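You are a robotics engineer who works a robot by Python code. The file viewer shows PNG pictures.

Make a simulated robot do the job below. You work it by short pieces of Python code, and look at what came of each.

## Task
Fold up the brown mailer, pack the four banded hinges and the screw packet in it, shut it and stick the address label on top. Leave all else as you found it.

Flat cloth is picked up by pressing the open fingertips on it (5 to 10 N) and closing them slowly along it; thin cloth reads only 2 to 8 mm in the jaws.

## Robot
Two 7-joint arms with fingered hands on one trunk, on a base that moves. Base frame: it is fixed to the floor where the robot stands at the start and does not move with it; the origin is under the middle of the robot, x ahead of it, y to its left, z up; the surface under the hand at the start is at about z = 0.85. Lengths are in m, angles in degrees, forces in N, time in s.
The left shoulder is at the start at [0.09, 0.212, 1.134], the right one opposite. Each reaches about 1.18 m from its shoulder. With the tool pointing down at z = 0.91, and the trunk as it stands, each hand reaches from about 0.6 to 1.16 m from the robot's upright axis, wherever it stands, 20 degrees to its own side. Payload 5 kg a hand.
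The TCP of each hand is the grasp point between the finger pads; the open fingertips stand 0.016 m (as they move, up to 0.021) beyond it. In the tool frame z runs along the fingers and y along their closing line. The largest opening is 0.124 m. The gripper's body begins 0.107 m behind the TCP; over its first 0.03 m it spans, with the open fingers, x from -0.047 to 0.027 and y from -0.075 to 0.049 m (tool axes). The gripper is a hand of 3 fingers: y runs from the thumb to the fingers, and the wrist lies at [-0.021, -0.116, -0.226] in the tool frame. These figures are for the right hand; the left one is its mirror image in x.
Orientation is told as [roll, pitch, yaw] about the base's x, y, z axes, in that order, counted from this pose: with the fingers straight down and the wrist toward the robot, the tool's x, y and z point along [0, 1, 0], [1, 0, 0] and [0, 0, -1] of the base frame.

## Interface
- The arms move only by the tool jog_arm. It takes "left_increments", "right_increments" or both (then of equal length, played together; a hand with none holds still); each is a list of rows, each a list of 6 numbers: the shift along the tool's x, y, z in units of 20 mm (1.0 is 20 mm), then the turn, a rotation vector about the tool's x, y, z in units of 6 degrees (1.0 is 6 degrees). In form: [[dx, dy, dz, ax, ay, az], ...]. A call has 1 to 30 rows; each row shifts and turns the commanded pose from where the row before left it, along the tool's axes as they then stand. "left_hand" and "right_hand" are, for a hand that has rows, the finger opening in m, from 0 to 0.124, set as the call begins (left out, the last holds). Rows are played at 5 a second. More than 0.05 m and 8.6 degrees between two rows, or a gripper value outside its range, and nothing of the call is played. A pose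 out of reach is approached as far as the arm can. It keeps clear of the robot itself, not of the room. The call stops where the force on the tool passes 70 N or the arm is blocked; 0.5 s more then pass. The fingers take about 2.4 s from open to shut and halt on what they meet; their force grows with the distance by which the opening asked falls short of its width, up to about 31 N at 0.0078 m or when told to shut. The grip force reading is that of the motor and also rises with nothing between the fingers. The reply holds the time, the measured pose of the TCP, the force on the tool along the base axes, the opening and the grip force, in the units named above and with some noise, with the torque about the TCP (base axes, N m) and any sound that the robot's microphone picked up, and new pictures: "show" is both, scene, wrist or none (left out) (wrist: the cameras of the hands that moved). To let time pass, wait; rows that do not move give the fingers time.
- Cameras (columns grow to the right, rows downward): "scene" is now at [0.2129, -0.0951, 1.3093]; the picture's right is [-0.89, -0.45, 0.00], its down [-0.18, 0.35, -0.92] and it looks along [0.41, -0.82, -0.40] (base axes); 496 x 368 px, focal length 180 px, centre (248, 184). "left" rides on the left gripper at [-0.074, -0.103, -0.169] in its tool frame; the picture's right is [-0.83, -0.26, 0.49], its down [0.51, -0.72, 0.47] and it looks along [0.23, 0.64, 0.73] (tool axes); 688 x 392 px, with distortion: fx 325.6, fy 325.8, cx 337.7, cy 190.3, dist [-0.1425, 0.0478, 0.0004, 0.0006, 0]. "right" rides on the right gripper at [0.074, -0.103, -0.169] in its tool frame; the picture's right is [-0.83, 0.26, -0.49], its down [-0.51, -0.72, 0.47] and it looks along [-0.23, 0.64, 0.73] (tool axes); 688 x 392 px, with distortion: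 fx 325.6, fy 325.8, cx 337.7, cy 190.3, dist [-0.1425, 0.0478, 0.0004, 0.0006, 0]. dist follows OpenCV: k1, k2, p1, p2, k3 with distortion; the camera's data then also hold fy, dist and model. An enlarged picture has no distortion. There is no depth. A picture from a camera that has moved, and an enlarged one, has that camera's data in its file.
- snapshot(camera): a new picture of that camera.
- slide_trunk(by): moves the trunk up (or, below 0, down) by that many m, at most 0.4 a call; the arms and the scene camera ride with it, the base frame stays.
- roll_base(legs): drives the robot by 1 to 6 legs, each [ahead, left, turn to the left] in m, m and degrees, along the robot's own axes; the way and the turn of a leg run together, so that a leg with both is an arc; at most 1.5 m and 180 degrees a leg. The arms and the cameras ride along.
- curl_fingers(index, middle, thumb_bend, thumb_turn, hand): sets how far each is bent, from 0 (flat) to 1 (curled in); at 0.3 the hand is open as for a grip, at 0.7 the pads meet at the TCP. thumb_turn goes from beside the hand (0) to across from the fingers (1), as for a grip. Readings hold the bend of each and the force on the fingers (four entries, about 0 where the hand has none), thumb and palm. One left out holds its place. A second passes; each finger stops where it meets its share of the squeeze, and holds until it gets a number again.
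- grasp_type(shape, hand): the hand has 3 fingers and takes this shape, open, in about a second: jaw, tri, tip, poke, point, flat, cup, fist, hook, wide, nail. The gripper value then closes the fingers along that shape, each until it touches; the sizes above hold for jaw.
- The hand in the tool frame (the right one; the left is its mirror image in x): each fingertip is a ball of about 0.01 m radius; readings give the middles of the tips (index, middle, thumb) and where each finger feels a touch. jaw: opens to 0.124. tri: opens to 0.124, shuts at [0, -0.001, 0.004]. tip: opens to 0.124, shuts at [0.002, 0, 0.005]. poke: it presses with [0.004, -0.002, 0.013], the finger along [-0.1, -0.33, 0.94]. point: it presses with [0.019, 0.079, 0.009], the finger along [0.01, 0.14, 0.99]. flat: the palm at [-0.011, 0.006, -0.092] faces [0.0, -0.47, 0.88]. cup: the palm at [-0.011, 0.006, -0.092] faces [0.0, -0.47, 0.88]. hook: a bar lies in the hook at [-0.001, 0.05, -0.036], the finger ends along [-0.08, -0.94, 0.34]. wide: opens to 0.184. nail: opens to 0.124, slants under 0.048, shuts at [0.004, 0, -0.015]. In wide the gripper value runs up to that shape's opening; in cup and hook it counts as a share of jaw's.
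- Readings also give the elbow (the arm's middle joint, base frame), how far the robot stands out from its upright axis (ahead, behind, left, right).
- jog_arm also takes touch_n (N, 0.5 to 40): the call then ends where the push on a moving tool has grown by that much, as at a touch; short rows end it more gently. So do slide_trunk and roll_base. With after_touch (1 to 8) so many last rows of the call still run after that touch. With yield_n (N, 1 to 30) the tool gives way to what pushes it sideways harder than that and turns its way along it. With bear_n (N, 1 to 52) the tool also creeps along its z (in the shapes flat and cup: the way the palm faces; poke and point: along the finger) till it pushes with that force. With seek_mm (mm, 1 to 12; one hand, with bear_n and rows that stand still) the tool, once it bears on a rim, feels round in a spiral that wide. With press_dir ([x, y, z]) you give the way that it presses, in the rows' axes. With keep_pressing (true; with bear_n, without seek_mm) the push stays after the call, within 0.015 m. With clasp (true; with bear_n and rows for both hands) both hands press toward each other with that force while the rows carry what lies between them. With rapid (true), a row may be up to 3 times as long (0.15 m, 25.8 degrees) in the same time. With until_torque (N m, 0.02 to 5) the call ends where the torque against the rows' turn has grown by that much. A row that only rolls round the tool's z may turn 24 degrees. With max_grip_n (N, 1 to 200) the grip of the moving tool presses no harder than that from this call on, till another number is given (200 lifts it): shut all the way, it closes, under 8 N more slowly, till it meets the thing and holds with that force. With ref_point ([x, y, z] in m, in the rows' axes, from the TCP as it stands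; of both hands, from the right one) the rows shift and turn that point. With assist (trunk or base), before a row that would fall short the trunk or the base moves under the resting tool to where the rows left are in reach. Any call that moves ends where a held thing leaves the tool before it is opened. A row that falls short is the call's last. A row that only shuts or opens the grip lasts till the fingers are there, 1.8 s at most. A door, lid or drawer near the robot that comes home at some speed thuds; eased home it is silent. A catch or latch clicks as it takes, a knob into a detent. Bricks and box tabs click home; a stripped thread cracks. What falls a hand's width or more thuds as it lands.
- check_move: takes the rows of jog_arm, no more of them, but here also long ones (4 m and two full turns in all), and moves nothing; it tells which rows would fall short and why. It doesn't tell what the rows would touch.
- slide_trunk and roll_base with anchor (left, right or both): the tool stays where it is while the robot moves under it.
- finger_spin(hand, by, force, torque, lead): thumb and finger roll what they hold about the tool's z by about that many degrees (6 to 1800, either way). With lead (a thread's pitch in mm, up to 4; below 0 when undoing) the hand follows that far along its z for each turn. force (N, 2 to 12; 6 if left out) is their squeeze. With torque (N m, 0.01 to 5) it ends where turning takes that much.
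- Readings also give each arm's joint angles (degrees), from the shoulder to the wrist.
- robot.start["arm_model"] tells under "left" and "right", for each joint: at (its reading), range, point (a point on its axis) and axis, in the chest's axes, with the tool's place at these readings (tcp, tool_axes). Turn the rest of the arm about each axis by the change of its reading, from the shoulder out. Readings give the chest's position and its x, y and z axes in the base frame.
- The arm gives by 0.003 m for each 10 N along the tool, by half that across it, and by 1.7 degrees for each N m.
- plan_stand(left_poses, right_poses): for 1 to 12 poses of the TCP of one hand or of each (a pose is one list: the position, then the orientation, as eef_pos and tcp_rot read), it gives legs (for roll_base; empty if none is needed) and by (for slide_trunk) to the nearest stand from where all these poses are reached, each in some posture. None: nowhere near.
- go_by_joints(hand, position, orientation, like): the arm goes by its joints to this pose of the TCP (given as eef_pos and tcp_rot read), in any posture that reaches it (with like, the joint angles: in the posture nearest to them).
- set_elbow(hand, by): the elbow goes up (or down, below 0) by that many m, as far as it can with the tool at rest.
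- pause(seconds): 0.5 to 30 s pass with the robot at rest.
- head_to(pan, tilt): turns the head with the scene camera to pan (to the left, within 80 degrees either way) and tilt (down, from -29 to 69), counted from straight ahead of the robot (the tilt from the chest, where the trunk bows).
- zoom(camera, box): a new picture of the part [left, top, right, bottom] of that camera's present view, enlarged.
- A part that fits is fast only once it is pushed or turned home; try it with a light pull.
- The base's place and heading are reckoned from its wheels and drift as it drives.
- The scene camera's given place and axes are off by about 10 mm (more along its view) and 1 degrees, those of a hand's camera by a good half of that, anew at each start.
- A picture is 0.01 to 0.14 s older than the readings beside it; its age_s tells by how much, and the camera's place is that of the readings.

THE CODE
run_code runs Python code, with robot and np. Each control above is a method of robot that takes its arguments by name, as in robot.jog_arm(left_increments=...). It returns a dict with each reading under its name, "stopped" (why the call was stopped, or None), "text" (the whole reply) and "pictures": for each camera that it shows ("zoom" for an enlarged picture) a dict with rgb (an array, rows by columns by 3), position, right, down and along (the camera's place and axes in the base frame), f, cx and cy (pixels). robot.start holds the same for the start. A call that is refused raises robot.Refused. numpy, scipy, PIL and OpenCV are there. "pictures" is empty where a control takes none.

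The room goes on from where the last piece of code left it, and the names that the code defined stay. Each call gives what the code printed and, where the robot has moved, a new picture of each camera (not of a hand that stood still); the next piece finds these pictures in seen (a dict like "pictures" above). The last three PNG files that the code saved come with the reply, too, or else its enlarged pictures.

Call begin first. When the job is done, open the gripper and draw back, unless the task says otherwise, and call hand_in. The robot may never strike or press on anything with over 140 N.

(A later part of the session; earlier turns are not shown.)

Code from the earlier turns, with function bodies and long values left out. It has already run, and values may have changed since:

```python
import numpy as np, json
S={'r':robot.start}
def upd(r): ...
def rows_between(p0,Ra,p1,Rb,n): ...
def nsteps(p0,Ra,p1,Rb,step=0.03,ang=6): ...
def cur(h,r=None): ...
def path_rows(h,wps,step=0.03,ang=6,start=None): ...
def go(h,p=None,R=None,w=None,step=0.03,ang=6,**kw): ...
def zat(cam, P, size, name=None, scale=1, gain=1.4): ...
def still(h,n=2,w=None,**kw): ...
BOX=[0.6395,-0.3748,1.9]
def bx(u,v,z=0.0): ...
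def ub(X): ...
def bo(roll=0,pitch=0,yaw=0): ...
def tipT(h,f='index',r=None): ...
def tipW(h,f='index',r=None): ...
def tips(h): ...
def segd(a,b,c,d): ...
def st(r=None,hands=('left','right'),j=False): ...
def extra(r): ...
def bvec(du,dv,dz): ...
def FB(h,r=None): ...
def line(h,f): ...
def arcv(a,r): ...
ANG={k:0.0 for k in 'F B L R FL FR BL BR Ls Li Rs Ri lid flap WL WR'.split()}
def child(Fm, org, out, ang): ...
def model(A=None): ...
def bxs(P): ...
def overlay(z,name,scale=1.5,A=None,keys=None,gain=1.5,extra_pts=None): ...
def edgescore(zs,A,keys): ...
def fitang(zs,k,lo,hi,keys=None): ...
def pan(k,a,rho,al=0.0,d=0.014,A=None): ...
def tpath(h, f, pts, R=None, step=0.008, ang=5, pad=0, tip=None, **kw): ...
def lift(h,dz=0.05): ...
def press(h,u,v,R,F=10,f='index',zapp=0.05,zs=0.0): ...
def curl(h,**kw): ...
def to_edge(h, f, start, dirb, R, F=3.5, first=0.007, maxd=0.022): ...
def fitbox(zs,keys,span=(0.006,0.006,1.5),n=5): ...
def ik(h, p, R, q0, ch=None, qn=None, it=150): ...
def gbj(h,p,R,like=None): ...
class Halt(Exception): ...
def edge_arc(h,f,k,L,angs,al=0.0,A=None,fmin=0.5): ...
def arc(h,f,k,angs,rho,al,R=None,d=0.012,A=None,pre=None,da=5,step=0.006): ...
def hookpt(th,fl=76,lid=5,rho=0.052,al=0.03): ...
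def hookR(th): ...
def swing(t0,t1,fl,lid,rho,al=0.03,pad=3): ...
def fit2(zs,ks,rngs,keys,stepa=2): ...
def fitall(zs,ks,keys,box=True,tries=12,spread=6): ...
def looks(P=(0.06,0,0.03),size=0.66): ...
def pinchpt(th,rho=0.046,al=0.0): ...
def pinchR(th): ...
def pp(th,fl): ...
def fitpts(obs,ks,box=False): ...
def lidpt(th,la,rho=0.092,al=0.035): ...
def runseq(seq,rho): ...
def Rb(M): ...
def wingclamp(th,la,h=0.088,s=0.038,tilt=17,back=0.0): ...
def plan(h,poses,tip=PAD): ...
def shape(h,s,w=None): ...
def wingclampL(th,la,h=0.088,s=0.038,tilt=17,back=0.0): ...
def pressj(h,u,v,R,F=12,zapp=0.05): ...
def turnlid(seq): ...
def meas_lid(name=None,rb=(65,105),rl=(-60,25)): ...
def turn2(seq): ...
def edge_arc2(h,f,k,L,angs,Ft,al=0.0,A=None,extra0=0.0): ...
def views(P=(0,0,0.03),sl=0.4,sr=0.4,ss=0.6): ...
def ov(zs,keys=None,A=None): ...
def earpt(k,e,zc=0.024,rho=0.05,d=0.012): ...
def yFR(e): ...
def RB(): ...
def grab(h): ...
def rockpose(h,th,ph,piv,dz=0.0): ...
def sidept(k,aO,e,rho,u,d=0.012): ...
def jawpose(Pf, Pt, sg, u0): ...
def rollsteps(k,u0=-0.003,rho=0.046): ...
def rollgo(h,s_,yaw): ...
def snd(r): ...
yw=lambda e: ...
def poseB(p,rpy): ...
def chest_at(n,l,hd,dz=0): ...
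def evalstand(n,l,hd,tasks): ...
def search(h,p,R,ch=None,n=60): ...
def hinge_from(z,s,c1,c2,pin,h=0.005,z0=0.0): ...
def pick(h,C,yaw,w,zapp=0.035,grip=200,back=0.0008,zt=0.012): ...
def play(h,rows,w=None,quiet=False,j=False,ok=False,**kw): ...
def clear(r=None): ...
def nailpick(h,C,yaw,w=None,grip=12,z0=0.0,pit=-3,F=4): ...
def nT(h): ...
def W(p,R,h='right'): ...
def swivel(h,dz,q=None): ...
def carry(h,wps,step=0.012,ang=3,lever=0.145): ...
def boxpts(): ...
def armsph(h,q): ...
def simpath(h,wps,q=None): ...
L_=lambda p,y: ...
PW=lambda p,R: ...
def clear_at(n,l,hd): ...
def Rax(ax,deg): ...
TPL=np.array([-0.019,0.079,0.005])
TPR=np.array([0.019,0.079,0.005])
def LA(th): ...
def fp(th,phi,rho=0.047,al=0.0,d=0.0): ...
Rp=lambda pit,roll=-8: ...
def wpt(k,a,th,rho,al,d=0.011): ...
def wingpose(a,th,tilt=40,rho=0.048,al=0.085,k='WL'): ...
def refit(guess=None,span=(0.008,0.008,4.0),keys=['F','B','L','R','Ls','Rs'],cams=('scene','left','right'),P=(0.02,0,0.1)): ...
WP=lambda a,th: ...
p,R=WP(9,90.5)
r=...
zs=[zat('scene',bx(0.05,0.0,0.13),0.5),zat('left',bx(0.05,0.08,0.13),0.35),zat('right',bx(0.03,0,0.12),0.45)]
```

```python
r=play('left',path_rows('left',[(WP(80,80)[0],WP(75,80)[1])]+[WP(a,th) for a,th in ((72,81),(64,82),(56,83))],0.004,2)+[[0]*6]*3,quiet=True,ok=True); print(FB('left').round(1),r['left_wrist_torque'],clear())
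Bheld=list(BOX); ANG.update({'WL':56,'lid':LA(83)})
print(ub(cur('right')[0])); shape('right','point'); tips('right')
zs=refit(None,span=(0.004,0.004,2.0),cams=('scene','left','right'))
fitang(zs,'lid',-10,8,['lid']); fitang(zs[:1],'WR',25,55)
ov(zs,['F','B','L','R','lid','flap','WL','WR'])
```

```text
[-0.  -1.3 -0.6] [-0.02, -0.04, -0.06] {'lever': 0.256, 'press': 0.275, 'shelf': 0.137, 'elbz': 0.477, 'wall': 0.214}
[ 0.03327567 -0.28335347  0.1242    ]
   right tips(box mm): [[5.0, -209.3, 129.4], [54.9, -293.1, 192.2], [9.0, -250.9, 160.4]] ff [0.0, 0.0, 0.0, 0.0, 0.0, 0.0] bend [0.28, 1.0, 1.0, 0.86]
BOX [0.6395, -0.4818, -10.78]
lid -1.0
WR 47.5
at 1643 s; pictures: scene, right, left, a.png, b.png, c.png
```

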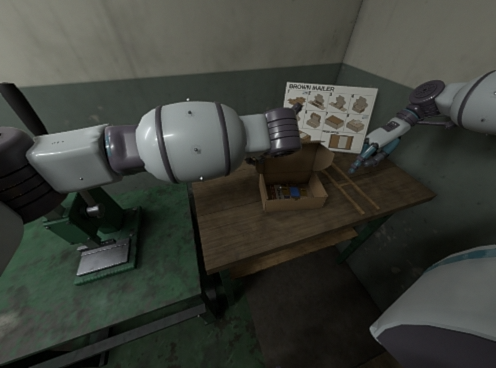

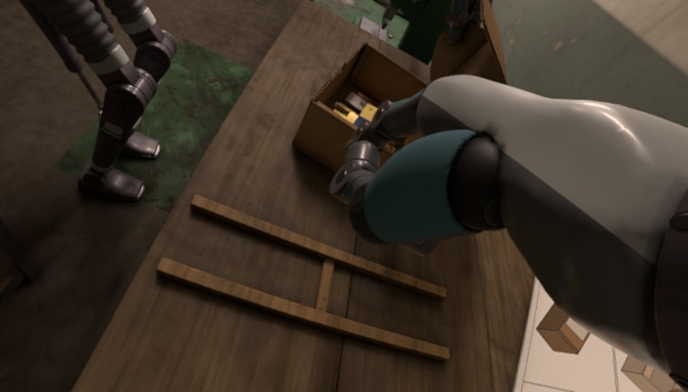

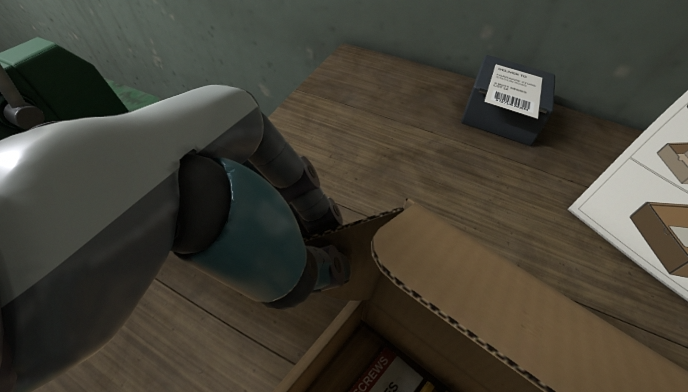

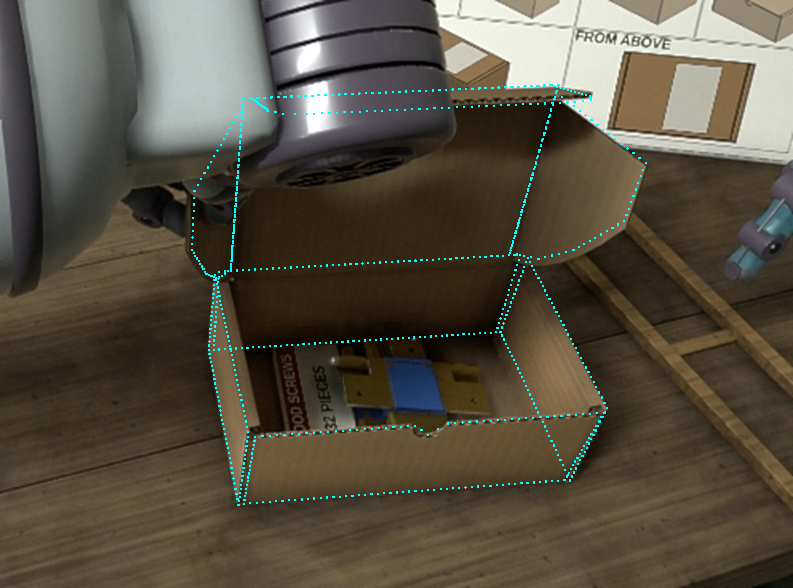

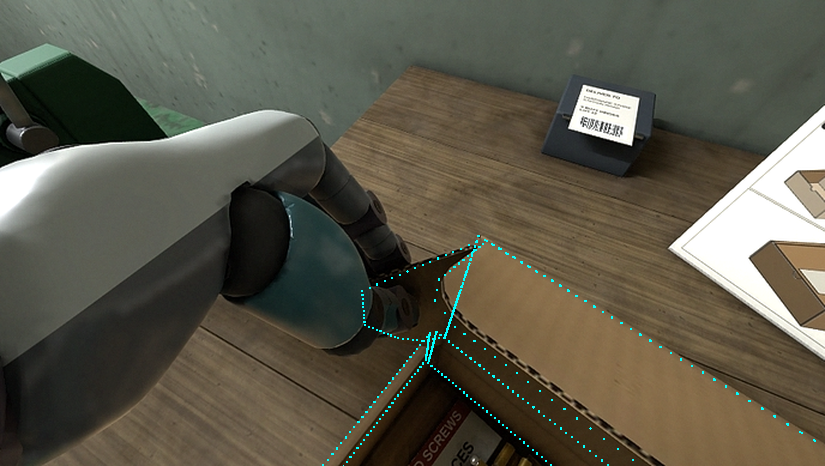

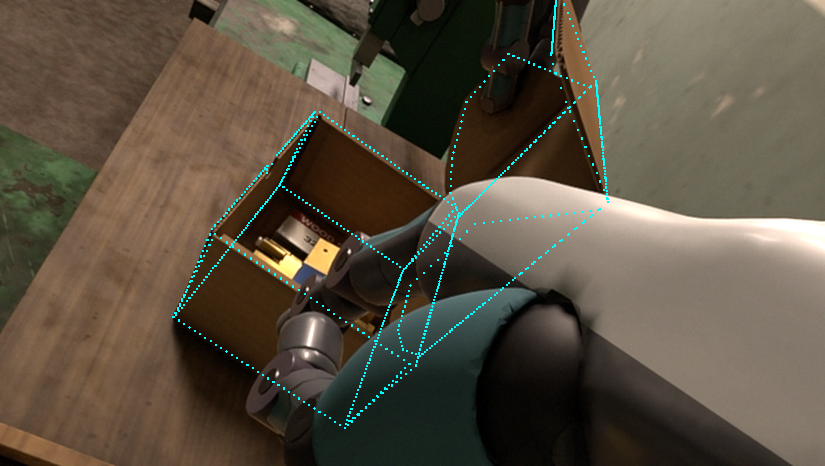

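```python
ANG['flap']=65
RR=Rax(bvec(0,1,0),10)@bo(0,-10,92)
r=tpath('right','index',[[0.055,-0.18,0.155],wpt('WR',38,85,0.048,0.08)],RR,step=0.008,ang=3,pad=2); print(clear())
r=arc('right','index','WR',[38,70,96],0.048,0.08,RR,d=0.011,da=6,step=0.005); print(FB('left').round(1),clear())
zs=[zat('scene',bx(0.03,-0.05,0.12),0.45)]; overlay(zs[0],'c.png',1.5,A={'WR':96},keys=['F','B','L','R','lid','flap','WL','WR'])
r=arc('right','index','WR',[90,55],0.048,0.08,RR,d=0.012,da=6,step=0.005)
zs=[zat('scene',bx(0.03,-0.05,0.12),0.45)]; overlay(zs[0],'a.png',1.5,A={'WR':62},keys=['F','B','L','R','lid','flap','WL','WR'])
```

```text
r index [58.5, -142.8, 155.8] F [0.4, 0.6, 0.1] ff [0.0, 0.0, 0.0, 0.1, 0.0, 0.0] touch None 
{'lever': 0.256, 'press': 0.275, 'shelf': 0.163, 'elbz': 0.408, 'wall': 0.23}
   r index [39.9, -123.6, 157.7] F [0.5, -0.5, -0.5] ff [0.8, 0.0, 0.0, 0.1, 0.0, 0.0] touch [[0.0264, 0.084, 0.0081], None, None] 
   r index [30.8, -103.7, 158.7] F [0.7, -1.5, 0.2] ff [1.6, 0.1, 0.0, 0.0, 0.0, 0.0] touch [[0.0137, 0.0862, 0.0075], None, None] 
[-0.8 -0.1 -0.1] {'lever': 0.256, 'press': 0.275, 'shelf': 0.155, 'elbz': 0.432, 'wall': 0.253}
   r index [44.8, -133.5, 159.6] F [-0.2, 0.0, 0.2] ff [0.0, 0.1, 0.1, 0.1, 0.0, 0.0] touch None
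at 1653 s; pictures: scene, right, c.png, a.png
```

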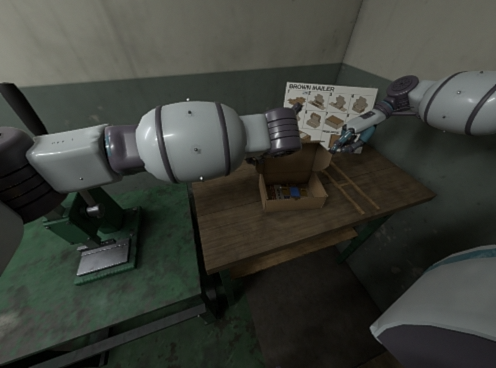

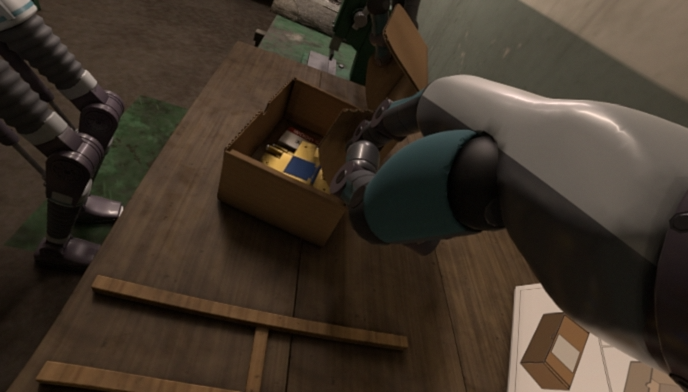

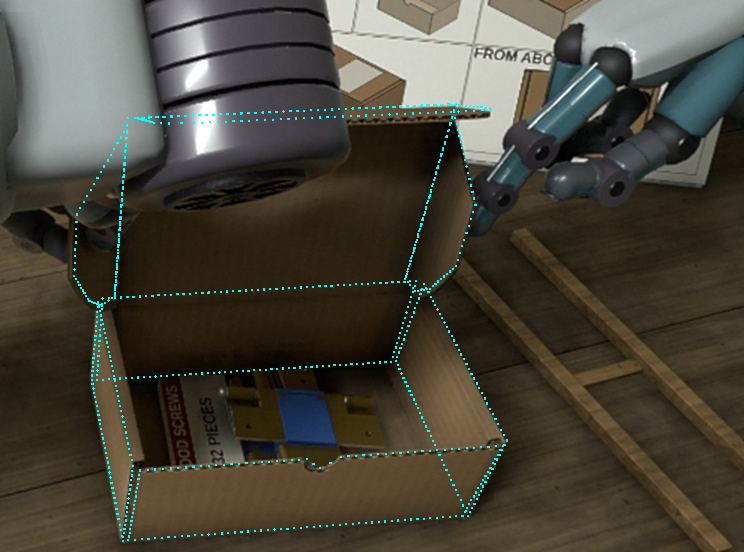

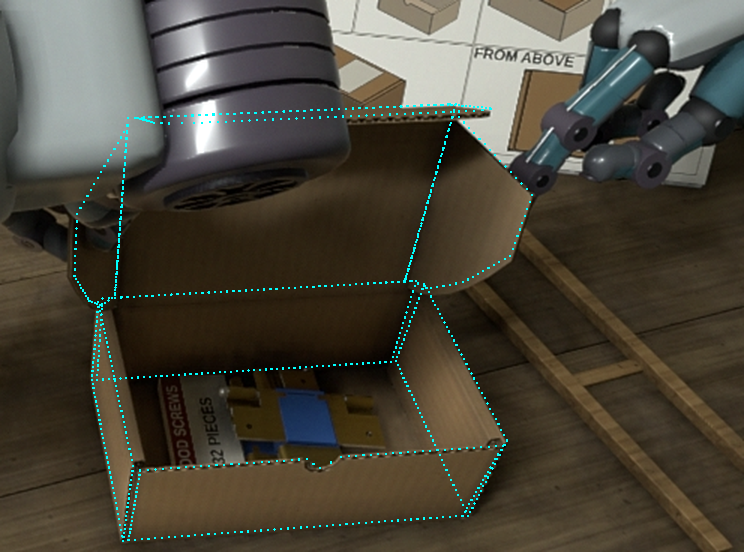

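```python
r=still('left',8,0.036)
p,R=cur('left'); r=go('left',p-R[:,2]*0.07,R,step=0.01,quiet=True)
RL=Rax(bvec(0,1,0),10)@bo(0,-8,-88)
carry('left',[(bx(-0.03,0.2,0.24),bo(-25,-5,10)),(bx(-0.04,0.27,0.22),bo(-12,-5,-35)),(bx(-0.02,0.29,0.18),bo(-5,-8,-75))],step=0.018,ang=4,lever=0.16)
shape('left','point'); tips('left')
zs=refit(None,span=(0.003,0.003,1.5))
fitang(zs,'lid',-10,12,['lid']); fitang(zs[:2],'flap',55,80); fitang(zs[:1],'WR',50,75); fitang(zs[:2],'WL',35,70)
ov(zs,['F','B','L','R','lid','flap','WL','WR'])
```

```text
[ 0.646 -0.279  0.24 ] 0.035 0.0 None el [0.46 0.27 1.27] {'lever': 0.299, 'press': 0.308, 'shelf': 0.158, 'elbz': 0.423, 'wall': 0.235}
[ 0.652 -0.211  0.221] 0.035 0.1 None el [0.41 0.33 1.31] {'lever': 0.257, 'press': 0.314, 'shelf': 0.158, 'elbz': 0.423, 'wall': 0.235}
[ 0.673 -0.192  0.18 ] 0.035 0.0 None el [0.43 0.31 1.22] {'lever': 0.184, 'press': 0.235, 'shelf': 0.158, 'elbz': 0.423, 'wall': 0.236}
   left tips(box mm): [[-20.3, 212.0, 192.3], [-7.2, 314.6, 246.7], [-32.8, 255.1, 218.4]] ff [0.1, 0.0, 0.0, 0.0, 0.1, 0.0] bend [0.28, 1.0, 1.0, 0.87]
BOX [0.639, -0.4803, -10.58]
lid 4.5
flap 67.0
WR 57.5
WL 52.5
at 1669 s; pictures: scene, left, a.png, b.png, c.png
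```

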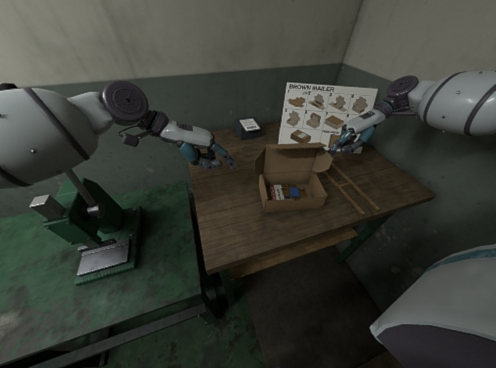

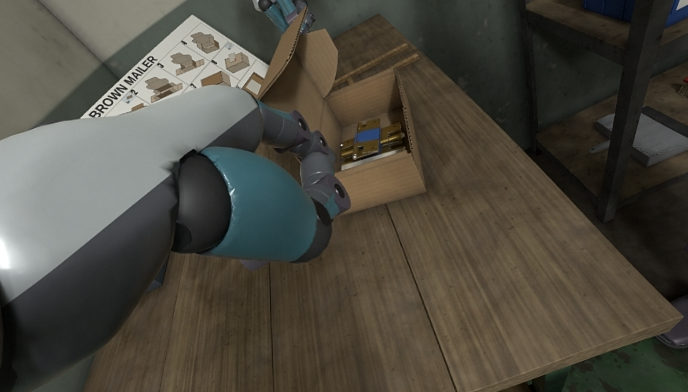

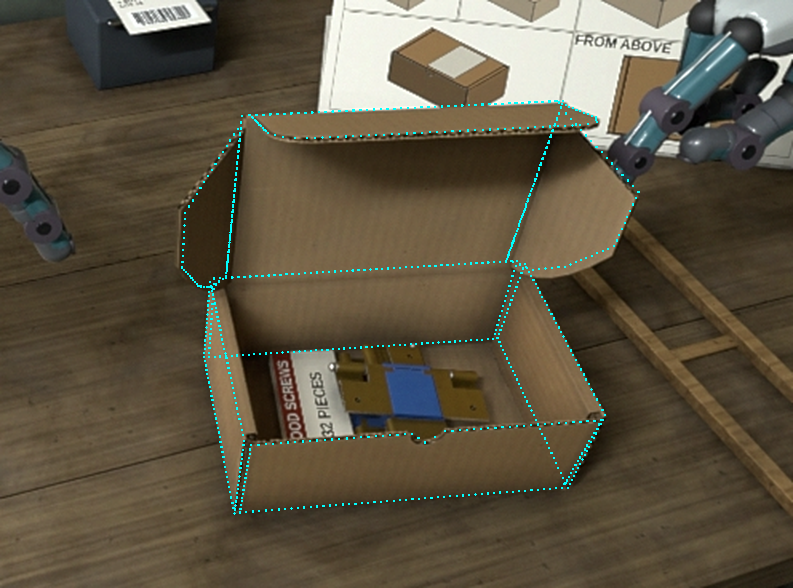

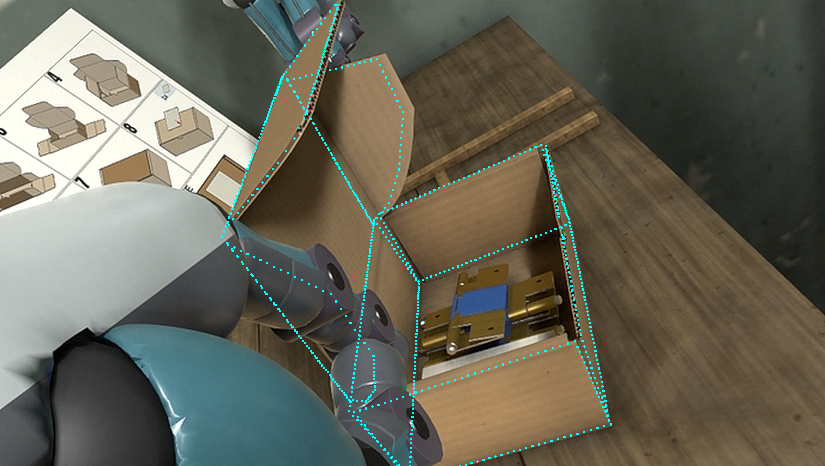

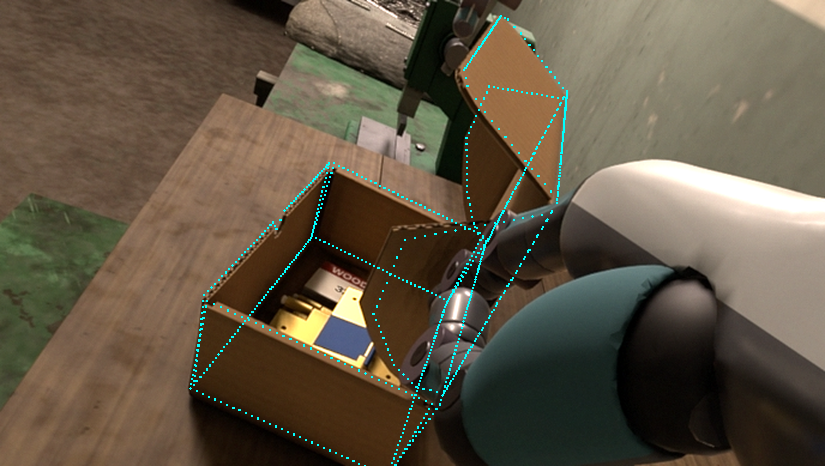

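```python
def both(PL,PR,RL_=None,RR_=None,step=0.005,ang=3,pad=3,tipL=None,tipR=None,**kw):
    # fingertip paths (box frame) of equal length for both hands
    n_=len(PL); RLs=RL_ if isinstance(RL_,list) else [RL_ if RL_ is not None else cur('left')[1]]*n_; RRs=RR_ if isinstance(RR_,list) else [RR_ if RR_ is not None else cur('right')[1]]*n_
    tl=tipT('left') if tipL is None else tipL; tr=tipT('right') if tipR is None else tipR
    sl,sr=cur('left'),cur('right'); a=[];b=[]
    for pl,pr,Rl,Rr in zip(PL,PR,RLs,RRs):
        wl=(bx(*pl)-Rl@tl,Rl); wr=(bx(*pr)-Rr@tr,Rr); n=max(nsteps(*sl,*wl,step,ang),nsteps(*sr,*wr,step,ang))
        a+=rows_between(*sl,*wl,n); b+=rows_between(*sr,*wr,n); sl,sr=wl,wr
    a+=[[0]*6]*pad; b+=[[0]*6]*pad; assert len(a)<=30,len(a)
    r=upd(robot.jog_arm(left_increments=[[float(x) for x in w] for w in a],right_increments=[[float(x) for x in w] for w in b],**kw)); extra(r)
    line('left','index'); line('right','index'); print('    ',clear(),r['stopped']); return r
ANG.update({'WR':65,'WL':50})
RL=Rax(bvec(0,1,0),8)@bo(0,-9,-88); RR=Rax(bvec(0,1,0),8)@bo(0,-9,90)
simpath('left',[(bx(*wpt('WL',40,90,0.042,0.087))-RL@TPL,RL),(bx(*wpt('WL',97,140,0.042,0.087))-RL@TPL,RL)])
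simpath('right',[(bx(*wpt('WR',60,90,0.042,0.087))-RR@TPR,RR),(bx(*wpt('WR',97,140,0.042,0.087))-RR@TPR,RR)])
r=tpath('left','index',[[0.045,0.175,0.17],wpt('WL',40,90.5,0.042,0.087,0.013)],RL,step=0.01,ang=3,pad=2); print(clear())
r=both([wpt('WL',a,90.5,0.042,0.087) for a in (50,58,65)],[wpt('WR',a,90.5,0.042,0.087) for a in (56,60,63)],RL,RR,step=0.004)
r=both([wpt('WL',a,th,0.042,0.087) for a,th in ((73,91),(81,91),(89,92),(97,92))],[wpt('WR',a,th,0.042,0.087) for a,th in ((72,91),(81,91),(89,92),(97,92))],RL,RR,step=0.003)
zs=[zat('scene',bx(0.03,0,0.12),0.42),zat('left',bx(0.03,0.05,0.1),0.35),zat('right',bx(0.03,-0.05,0.1),0.35)]
ov(zs,['F','B','L','R','Ls','Rs','lid','flap','WL','WR'],{'WL':97,'WR':97,'lid':LA(92)})
```

```text
[ 0.75 -0.28  0.15] [108.   8. -84.  70. 122. -69. -54.] e0.000 el [0.5  0.17 1.19] box 0.160(8) lev 0.066 {'lever': 0.19, 'press': 0.231, 'elbz': 0.423}
[ 0.67 -0.3   0.09] [104.  12. -88.  85. 117. -59. -47.] e0.000 el [0.48 0.2  1.16] box 0.087(8) lev 0.083 {'lever': 0.206, 'press': 0.209, 'elbz': 0.42}
[ 0.66 -0.69  0.15] [ 64.  96. -51.  86. 144. -76. -83.] e0.000 el [ 0.25 -0.85  1.29] box 0.160(8) lev 0.901 {'shelf': 0.15, 'wall': 0.239}
[ 0.6  -0.66  0.09] [ 60. 102. -60.  97. 149. -64. -90.] e0.000 el [ 0.22 -0.85  1.32] box 0.099(8) lev 0.871 {'shelf': 0.139, 'wall': 0.26}
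   l index [55.3, 138.2, 159.7] F [-0.1, -0.2, 0.0] ff [0.0, 0.1, 0.0, 0.0, 0.0, 0.0] touch None 
{'lever': 0.189, 'press': 0.228, 'shelf': 0.157, 'elbz': 0.423, 'wall': 0.235}
   l index [40.7, 127.4, 161.6] F [-0.1, 1.0, -0.3] ff [0.9, 0.0, 0.0, 0.0, 0.0, 0.0] touch [[-0.0248, 0.085, 0.0076], None, None] 
   r index [39.9, -125.1, 158.6] F [-0.1, -0.0, 0.3] ff [0.0, 0.0, 0.0, 0.0, 0.0, 0.0] touch None 
     {'lever': 0.195, 'press': 0.229, 'shelf': 0.149, 'elbz': 0.443, 'wall': 0.242} None
   l index [25.3, 103.6, 161.7] F [0.8, 2.9, -0.4] ff [2.4, 0.0, 0.0, 0.0, 0.1, 0.1] touch [[-0.0146, 0.0855, 0.0084], None, None] 
   r index [27.2, -105.8, 160.6] F [0.1, -2.7, 0.3] ff [2.6, 0.0, 0.0, 0.1, 0.0, 0.0] touch [[0.0141, 0.0851, 0.006], None, None] 
     {'lever': 0.206, 'press': 0.232, 'shelf': 0.148, 'elbz': 0.449, 'wall': 0.256} None
at 1678 s; pictures: scene, right, left, a.png, b.png, c.png
```

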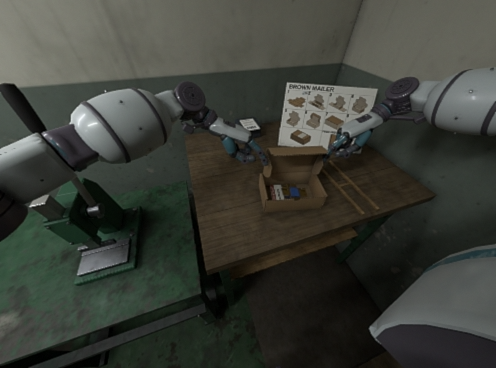

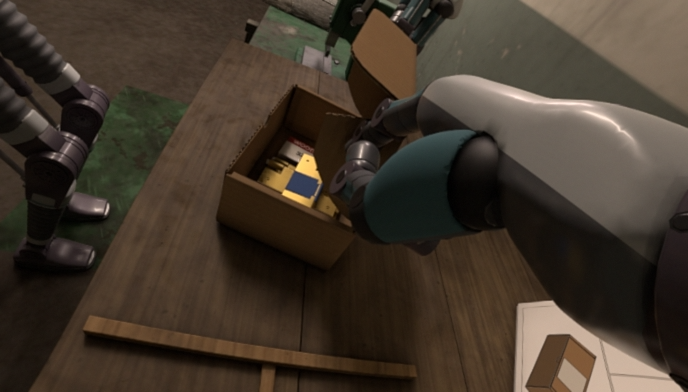

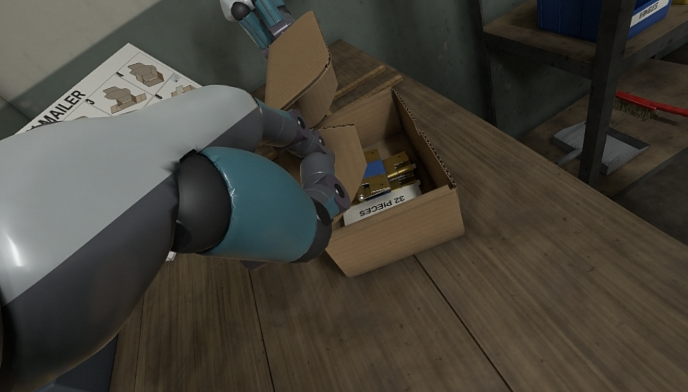

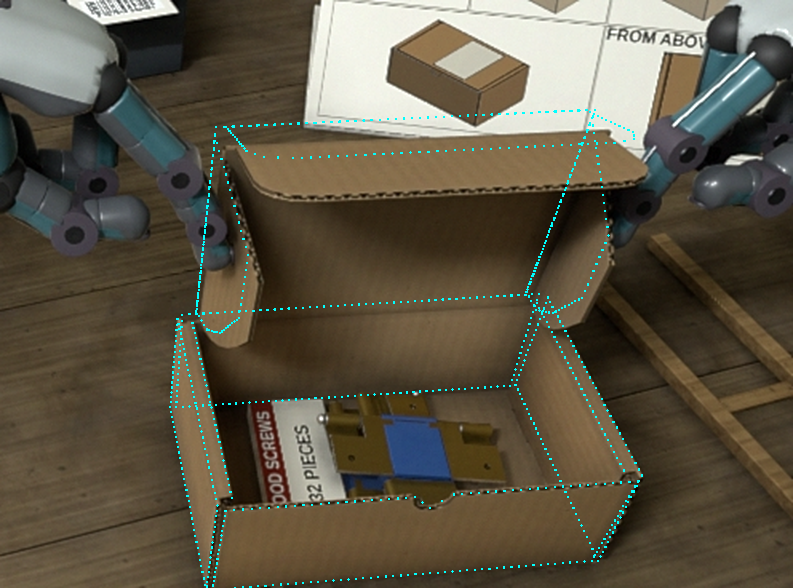

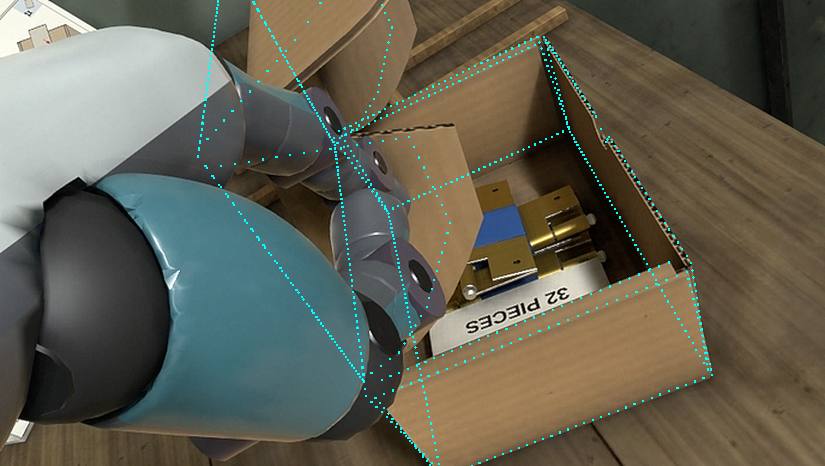

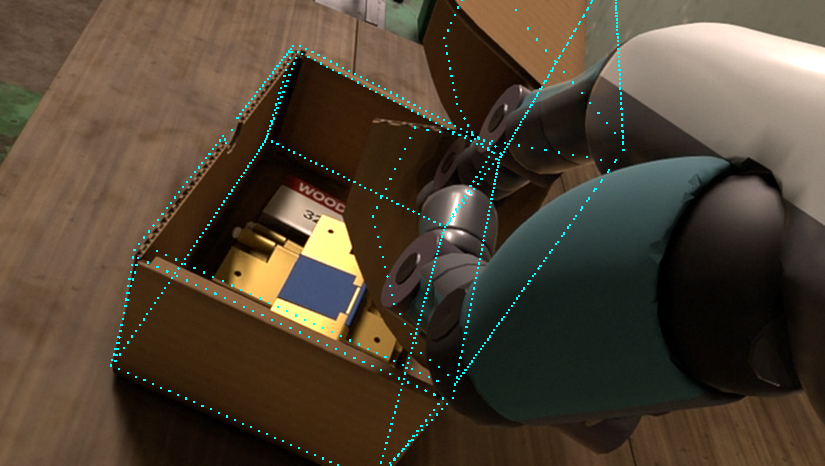

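```python
ANG.update({'WL':98,'WR':92,'lid':LA(100),'B':88})
fitang(zs[:1],'lid',4,24,['lid','flap']); fitang(zs[:1],'flap',55,80); fitang(zs[:1],'WL',85,115); fitang(zs[:1],'WR',75,105)
z1=zat('scene',bx(0.04,0.1,0.1),0.16); z2=zat('scene',bx(0.04,-0.1,0.1),0.16)
overlay(z1,'a.png',1.4,keys=['Ls','WL','lid'],gain=1.9); overlay(z2,'b.png',1.4,keys=['Rs','WR','lid'],gain=1.9)
```

```text
lid 10.0
flap 67.0
WL 102.0
WR 96.0
at 1678 s; pictures: a.png, b.png
```

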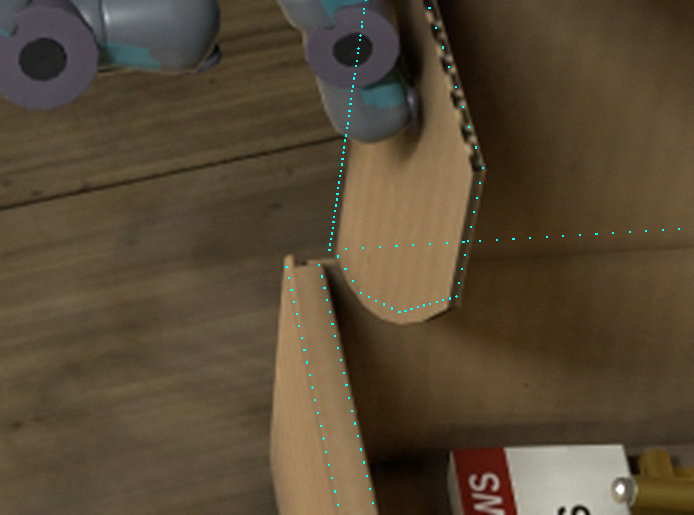

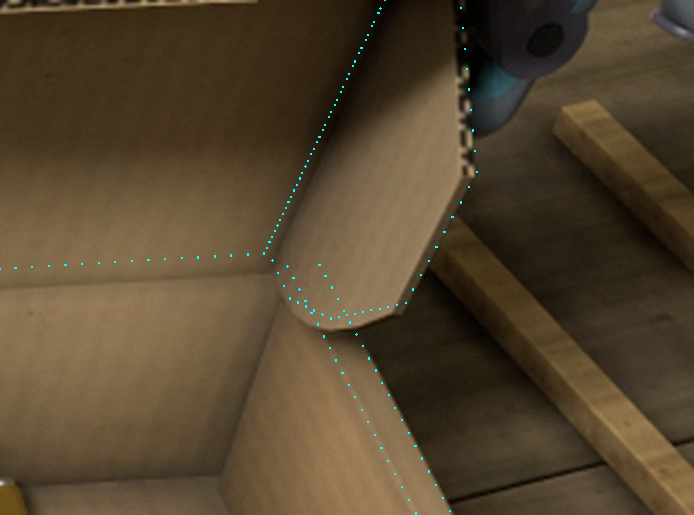

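```python
HG=np.array([0.069,0.075])
def swing(p,deg,v,dr=0.0):
    d=np.array([p[0],p[2]])-HG; r_=np.linalg.norm(d); a=np.arctan2(d[1],d[0])+np.radians(deg); q=HG+(r_+dr)*np.array([np.cos(a),np.sin(a)]); return [q[0],v,q[1]]
pl0=ub(tipW('left','index')); pr0=ub(tipW('right','index'))
r=both([swing(pl0,d,0.104) for d in (0.5,5,10,15,20)],[swing(pr0,d,-0.104) for d in (0.5,5,10,15,20)],RL,RR,step=0.004,touch_n=6)
zs=[zat('scene',bx(0.0,0,0.11),0.42),zat('left',bx(0.01,0.07,0.09),0.3),zat('right',bx(0.01,-0.07,0.09),0.3)]
fitang(zs[:1],'lid',20,40,['lid','flap'])
ov(zs,['F','B','L','R','Ls','Rs','lid','flap','WL','WR'])
```

```text
l index [-3.3, 101.3, 141.3] F [0.2, 0.7, 0.2] ff [0.7, 0.0, 0.0, 0.1, 0.1, 0.0] touch [[-0.0134, 0.0858, 0.0067], None, None] 
   r index [-0.3, -104.5, 141.6] F [0.0, -0.8, 0.2] ff [0.7, 0.0, 0.0, 0.0, 0.0, 0.1] touch [[0.0147, 0.0858, 0.0077], None, None] 
     {'lever': 0.207, 'press': 0.222, 'shelf': 0.14, 'elbz': 0.441, 'wall': 0.26} None
lid 29.0
at 1681 s; pictures: scene, right, left, a.png, b.png, c.png
```

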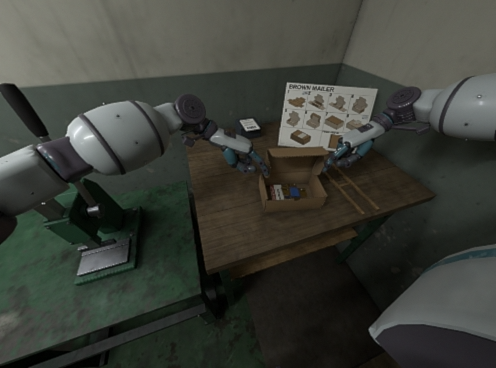

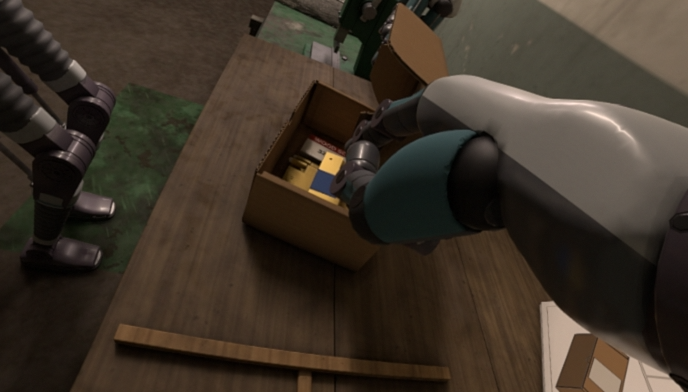

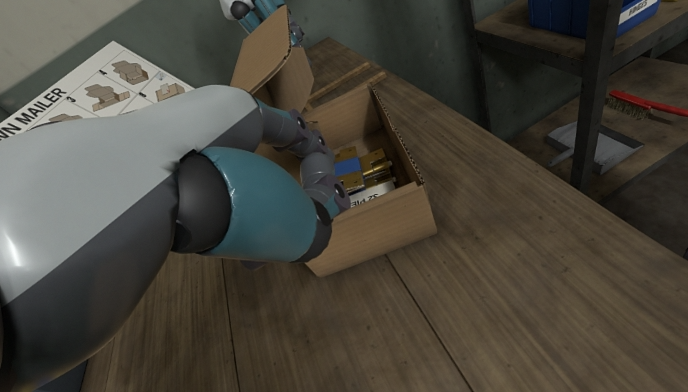

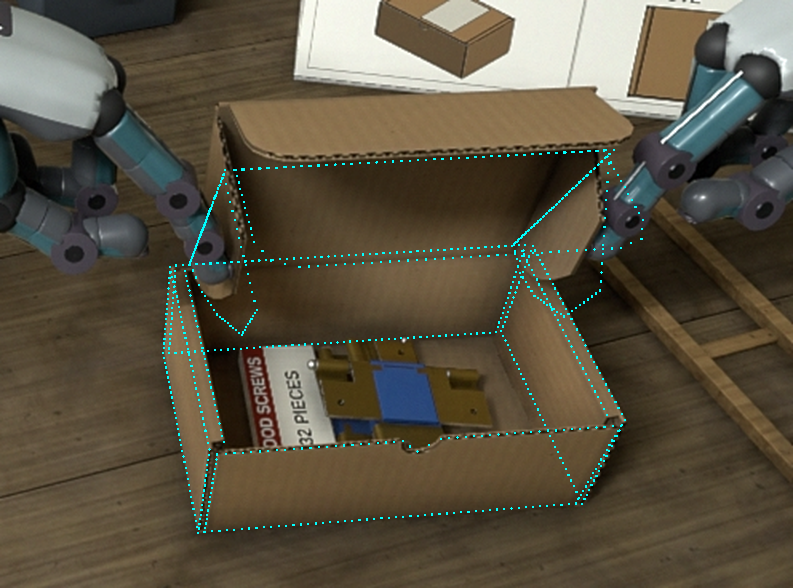

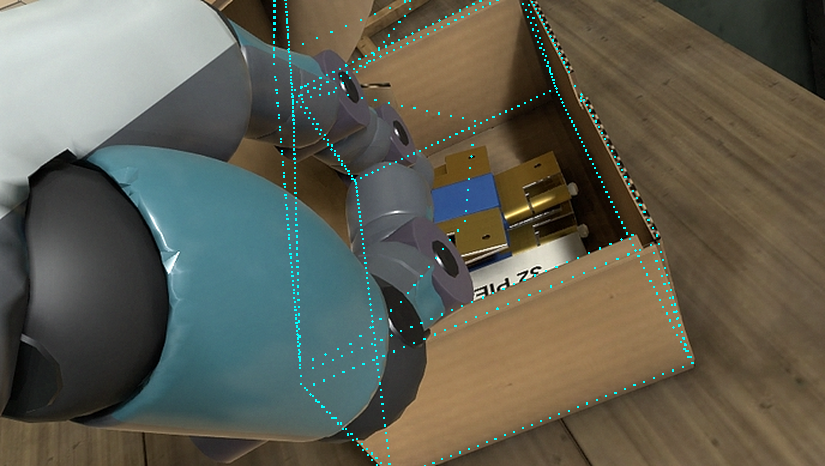

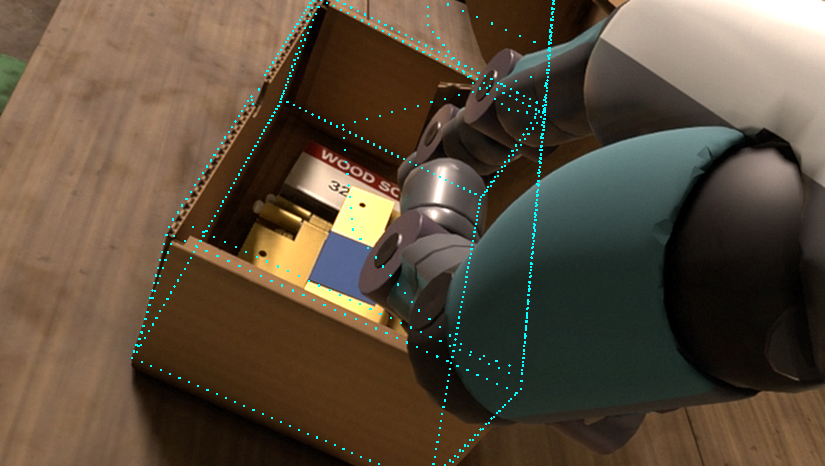

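```python
def wq(th,rho,al,v):
    t=np.radians(th); q=HG+al*np.array([np.cos(t),np.sin(t)])+rho*np.array([-np.sin(t),np.cos(t)]); return [q[0],v,q[1]]
def fm(s=1.0):
    r=upd(robot.pause(seconds=s)); print('   mean F L',FB('left').round(2),r['left_finger forces'][0],' R',FB('right').round(2),r['right_finger forces'][0]); return r
r=both([wq(98,0.05,0.085,0.108),wq(97,0.035,0.092,0.109),wq(96,0.02,0.098,0.109),wq(96,0.02,0.098,0.1068)],[wq(98,0.05,0.085,-0.109),wq(97,0.035,0.092,-0.109),wq(96,0.02,0.098,-0.109),wq(96,0.02,0.098,-0.1068)],RL,RR,step=0.003); fm()
def look(name,lo=-5,hi=60):
    z=zat('scene',bx(0.01,0,0.11),0.38); fitang([z],'lid',lo,hi,['lid','flap']); overlay(z,name,1.5,keys=['F','Ls','Rs','lid','flap','WL','WR'],gain=1.8); return z
z=look('a.png',-5,20); fitang([z],'WL',85,115); fitang([z],'WR',80,110)
r=both([wq(t,0.02,0.098,0.1066) for t in (100,104)],[wq(t,0.02,0.098,-0.1066) for t in (100,104)],RL,RR,step=0.002); fm()
z=look('b.png',0,25)
```

```text
l index [40.1, 107.7, 170.6] F [0.0, 1.0, -0.5] ff [1.0, 0.1, 0.0, 0.1, 0.0, 0.0] touch [[-0.0144, 0.0863, 0.0082], None, None] 
   r index [40.6, -105.8, 171.1] F [-0.5, -1.3, -0.3] ff [1.6, 0.0, 0.1, 0.1, 0.0, 0.1] touch [[0.0135, 0.086, 0.0073], None, None] 
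     {'lever': 0.205, 'press': 0.237, 'shelf': 0.151, 'elbz': 0.444, 'wall': 0.254} None
   mean F L [-0.18  1.33 -0.41] 1.0  R [-0.15 -1.28 -0.19] 1.2
lid -2.0
WL 91.5
WR 98.0
   l index [25.0, 106.0, 165.7] F [0.0, 1.1, 0.4] ff [0.9, 0.0, 0.0, 0.0, 0.0, 0.0] touch [[-0.0141, 0.0863, 0.008], None, None] 
   r index [24.7, -107.6, 162.7] F [0.0, -1.0, 0.0] ff [0.9, 0.1, 0.0, 0.1, 0.0, 0.1] touch [[0.0146, 0.0864, 0.0083], None, None] 
     {'lever': 0.203, 'press': 0.231, 'shelf': 0.146, 'elbz': 0.452, 'wall': 0.255} None
   mean F L [-0.17  1.31  0.46] 1.3  R [ 0.37 -1.01 -0.1 ] 1.2
lid 6.5
at 1691 s; pictures: scene, right, left, a.png, b.png
```

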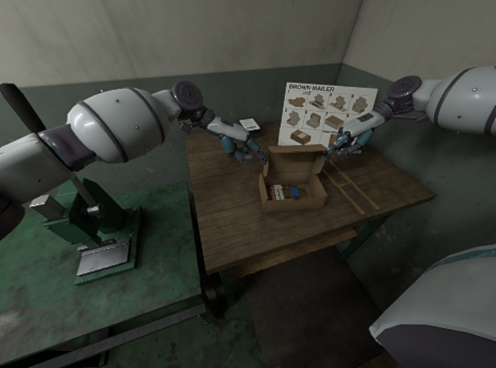

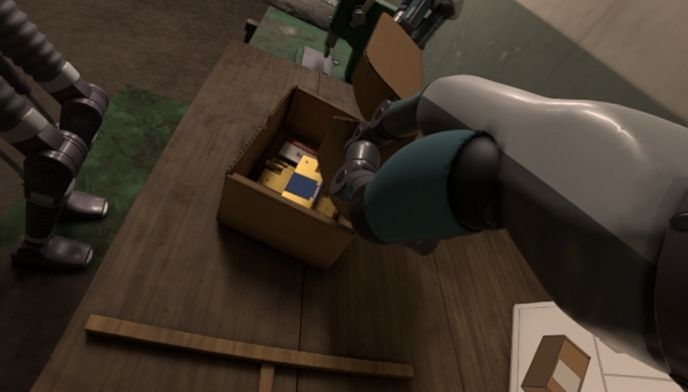

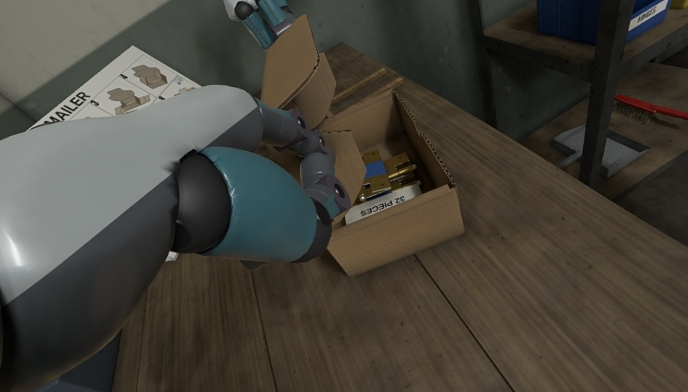

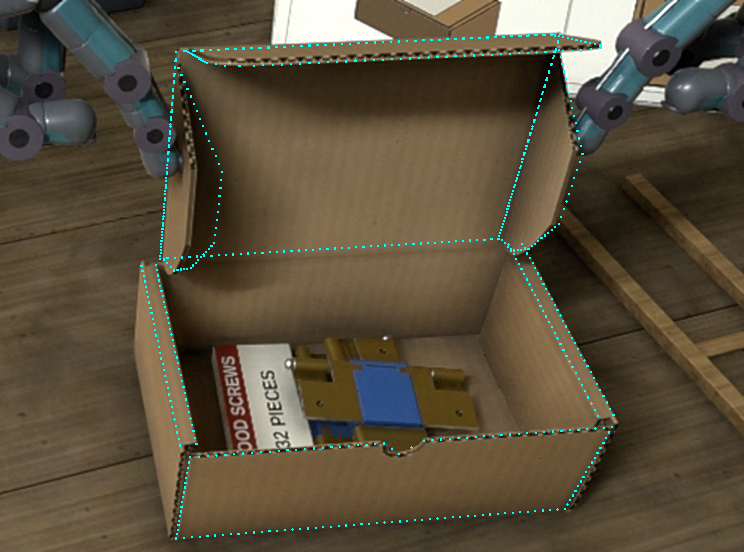

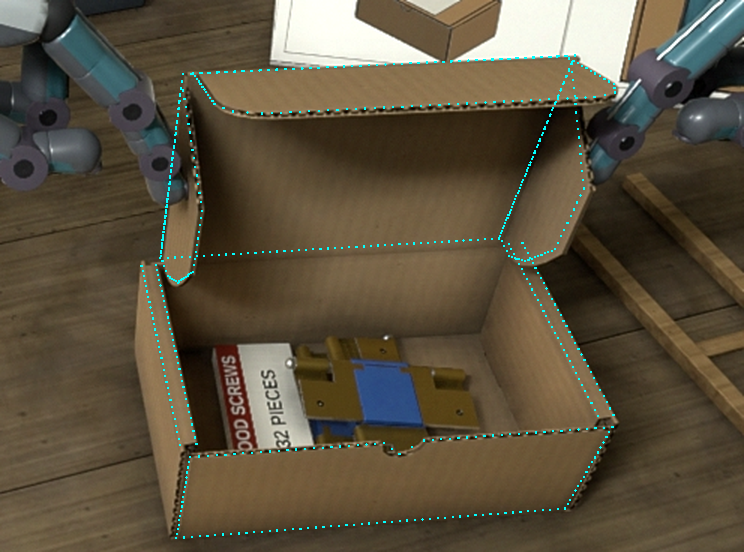

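```python
r=tpath('left','index',[[0.03,0.125,0.168],[0.02,0.17,0.18]],RL,step=0.008)
carry('left',[(bx(-0.02,0.28,0.2),bo(-5,-8,-70))],step=0.015,ang=4,lever=0.16)
shape('left','jaw',0.054); tl=np.array(S['r']['left_fingertips']); print(tl)
z=look('a.png',-5,20); fitang([z],'WL',60,95); overlay(z,'a.png',1.5,keys=['F','Ls','Rs','lid','flap','WL','WR'],gain=1.8)
def corner(th,vth,rho=0.038,al=0.086,lag=0.0):
    R=Rax(bvec(0,1,0),90-th+lag)@bo(0,-10,-40); return bx(*wq(th,rho,al,vth))-R@tl[2],R
def lidco(P,th):
    q=ub(P); d=np.array([q[0],q[2]])-HG; t=np.radians(th); return np.array([d@[-np.sin(t),np.cos(t)],d@[np.cos(t),np.sin(t)],q[1]]).round(4)
p,R=corner(93,0.107); print('fwd,along,v',[lidco(p+R@t,93) for t in tl])
q=simpath('left',[(p+bvec(0.008,0.012,0.09),R),(p,R),corner(110,0.107),corner(125,0.107),corner(140,0.107)])
```

```text
l index [20.6, 168.0, 179.2] F [-0.5, 0.1, 0.1] ff [0.1, 0.0, 0.0, 0.0, 0.0, 0.0] touch None 
[ 0.668 -0.201  0.199] 0.1191 0.1 None el [0.43 0.32 1.24] {'lever': 0.2, 'press': 0.255, 'shelf': 0.145, 'elbz': 0.452, 'wall': 0.255}
[[-0.0072  0.0362  0.004 ]
 [ 0.0157  0.0376  0.0051]
 [-0.0008 -0.0383  0.0032]]
lid 6.0
WL 78.5
fwd,along,v [array([-0.0142,  0.0981,  0.0548]), array([-0.0301,  0.0973,  0.0714]), array([0.038, 0.086, 0.107])]
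[ 0.72 -0.4   0.26] [129.   7. -98.  98.  69. -41.  43.] e0.000 el [0.5  0.16 1.36] box 0.135(8) lev 0.188 {'lever': 0.285, 'press': 0.373, 'elbz': 0.452}
[ 0.71 -0.41  0.17] [ 123.    5. -102.   99.   57.  -39.   50.] e0.000 el [0.51 0.14 1.31] box 0.051(8) lev 0.180 {'lever': 0.269, 'press': 0.326, 'elbz': 0.452}
[ 0.68 -0.4   0.16] [ 115.    9. -100.  111.   23.  -48.   64.] e0.000 el [0.5  0.18 1.24] box 0.059(8) lev 0.173 {'lever': 0.262, 'press': 0.267, 'elbz': 0.452}
[ 0.66 -0.4   0.15] [ 106.   11. -102.  117.   -3.  -55.   67.] e0.000 el [0.49 0.19 1.17] box 0.087(8) lev 0.171 {'lever': 0.261, 'press': 0.223, 'elbz': 0.429}
[ 0.64 -0.4   0.13] [  98.   12. -105.  118.  -28.  -58.   69.] e0.000 el [0.47 0.19 1.1 ] box 0.084(8) lev 0.179 {'lever': 0.269, 'press': 0.209, 'elbz': 0.36}
at 1701 s; pictures: scene, left, a.png
```

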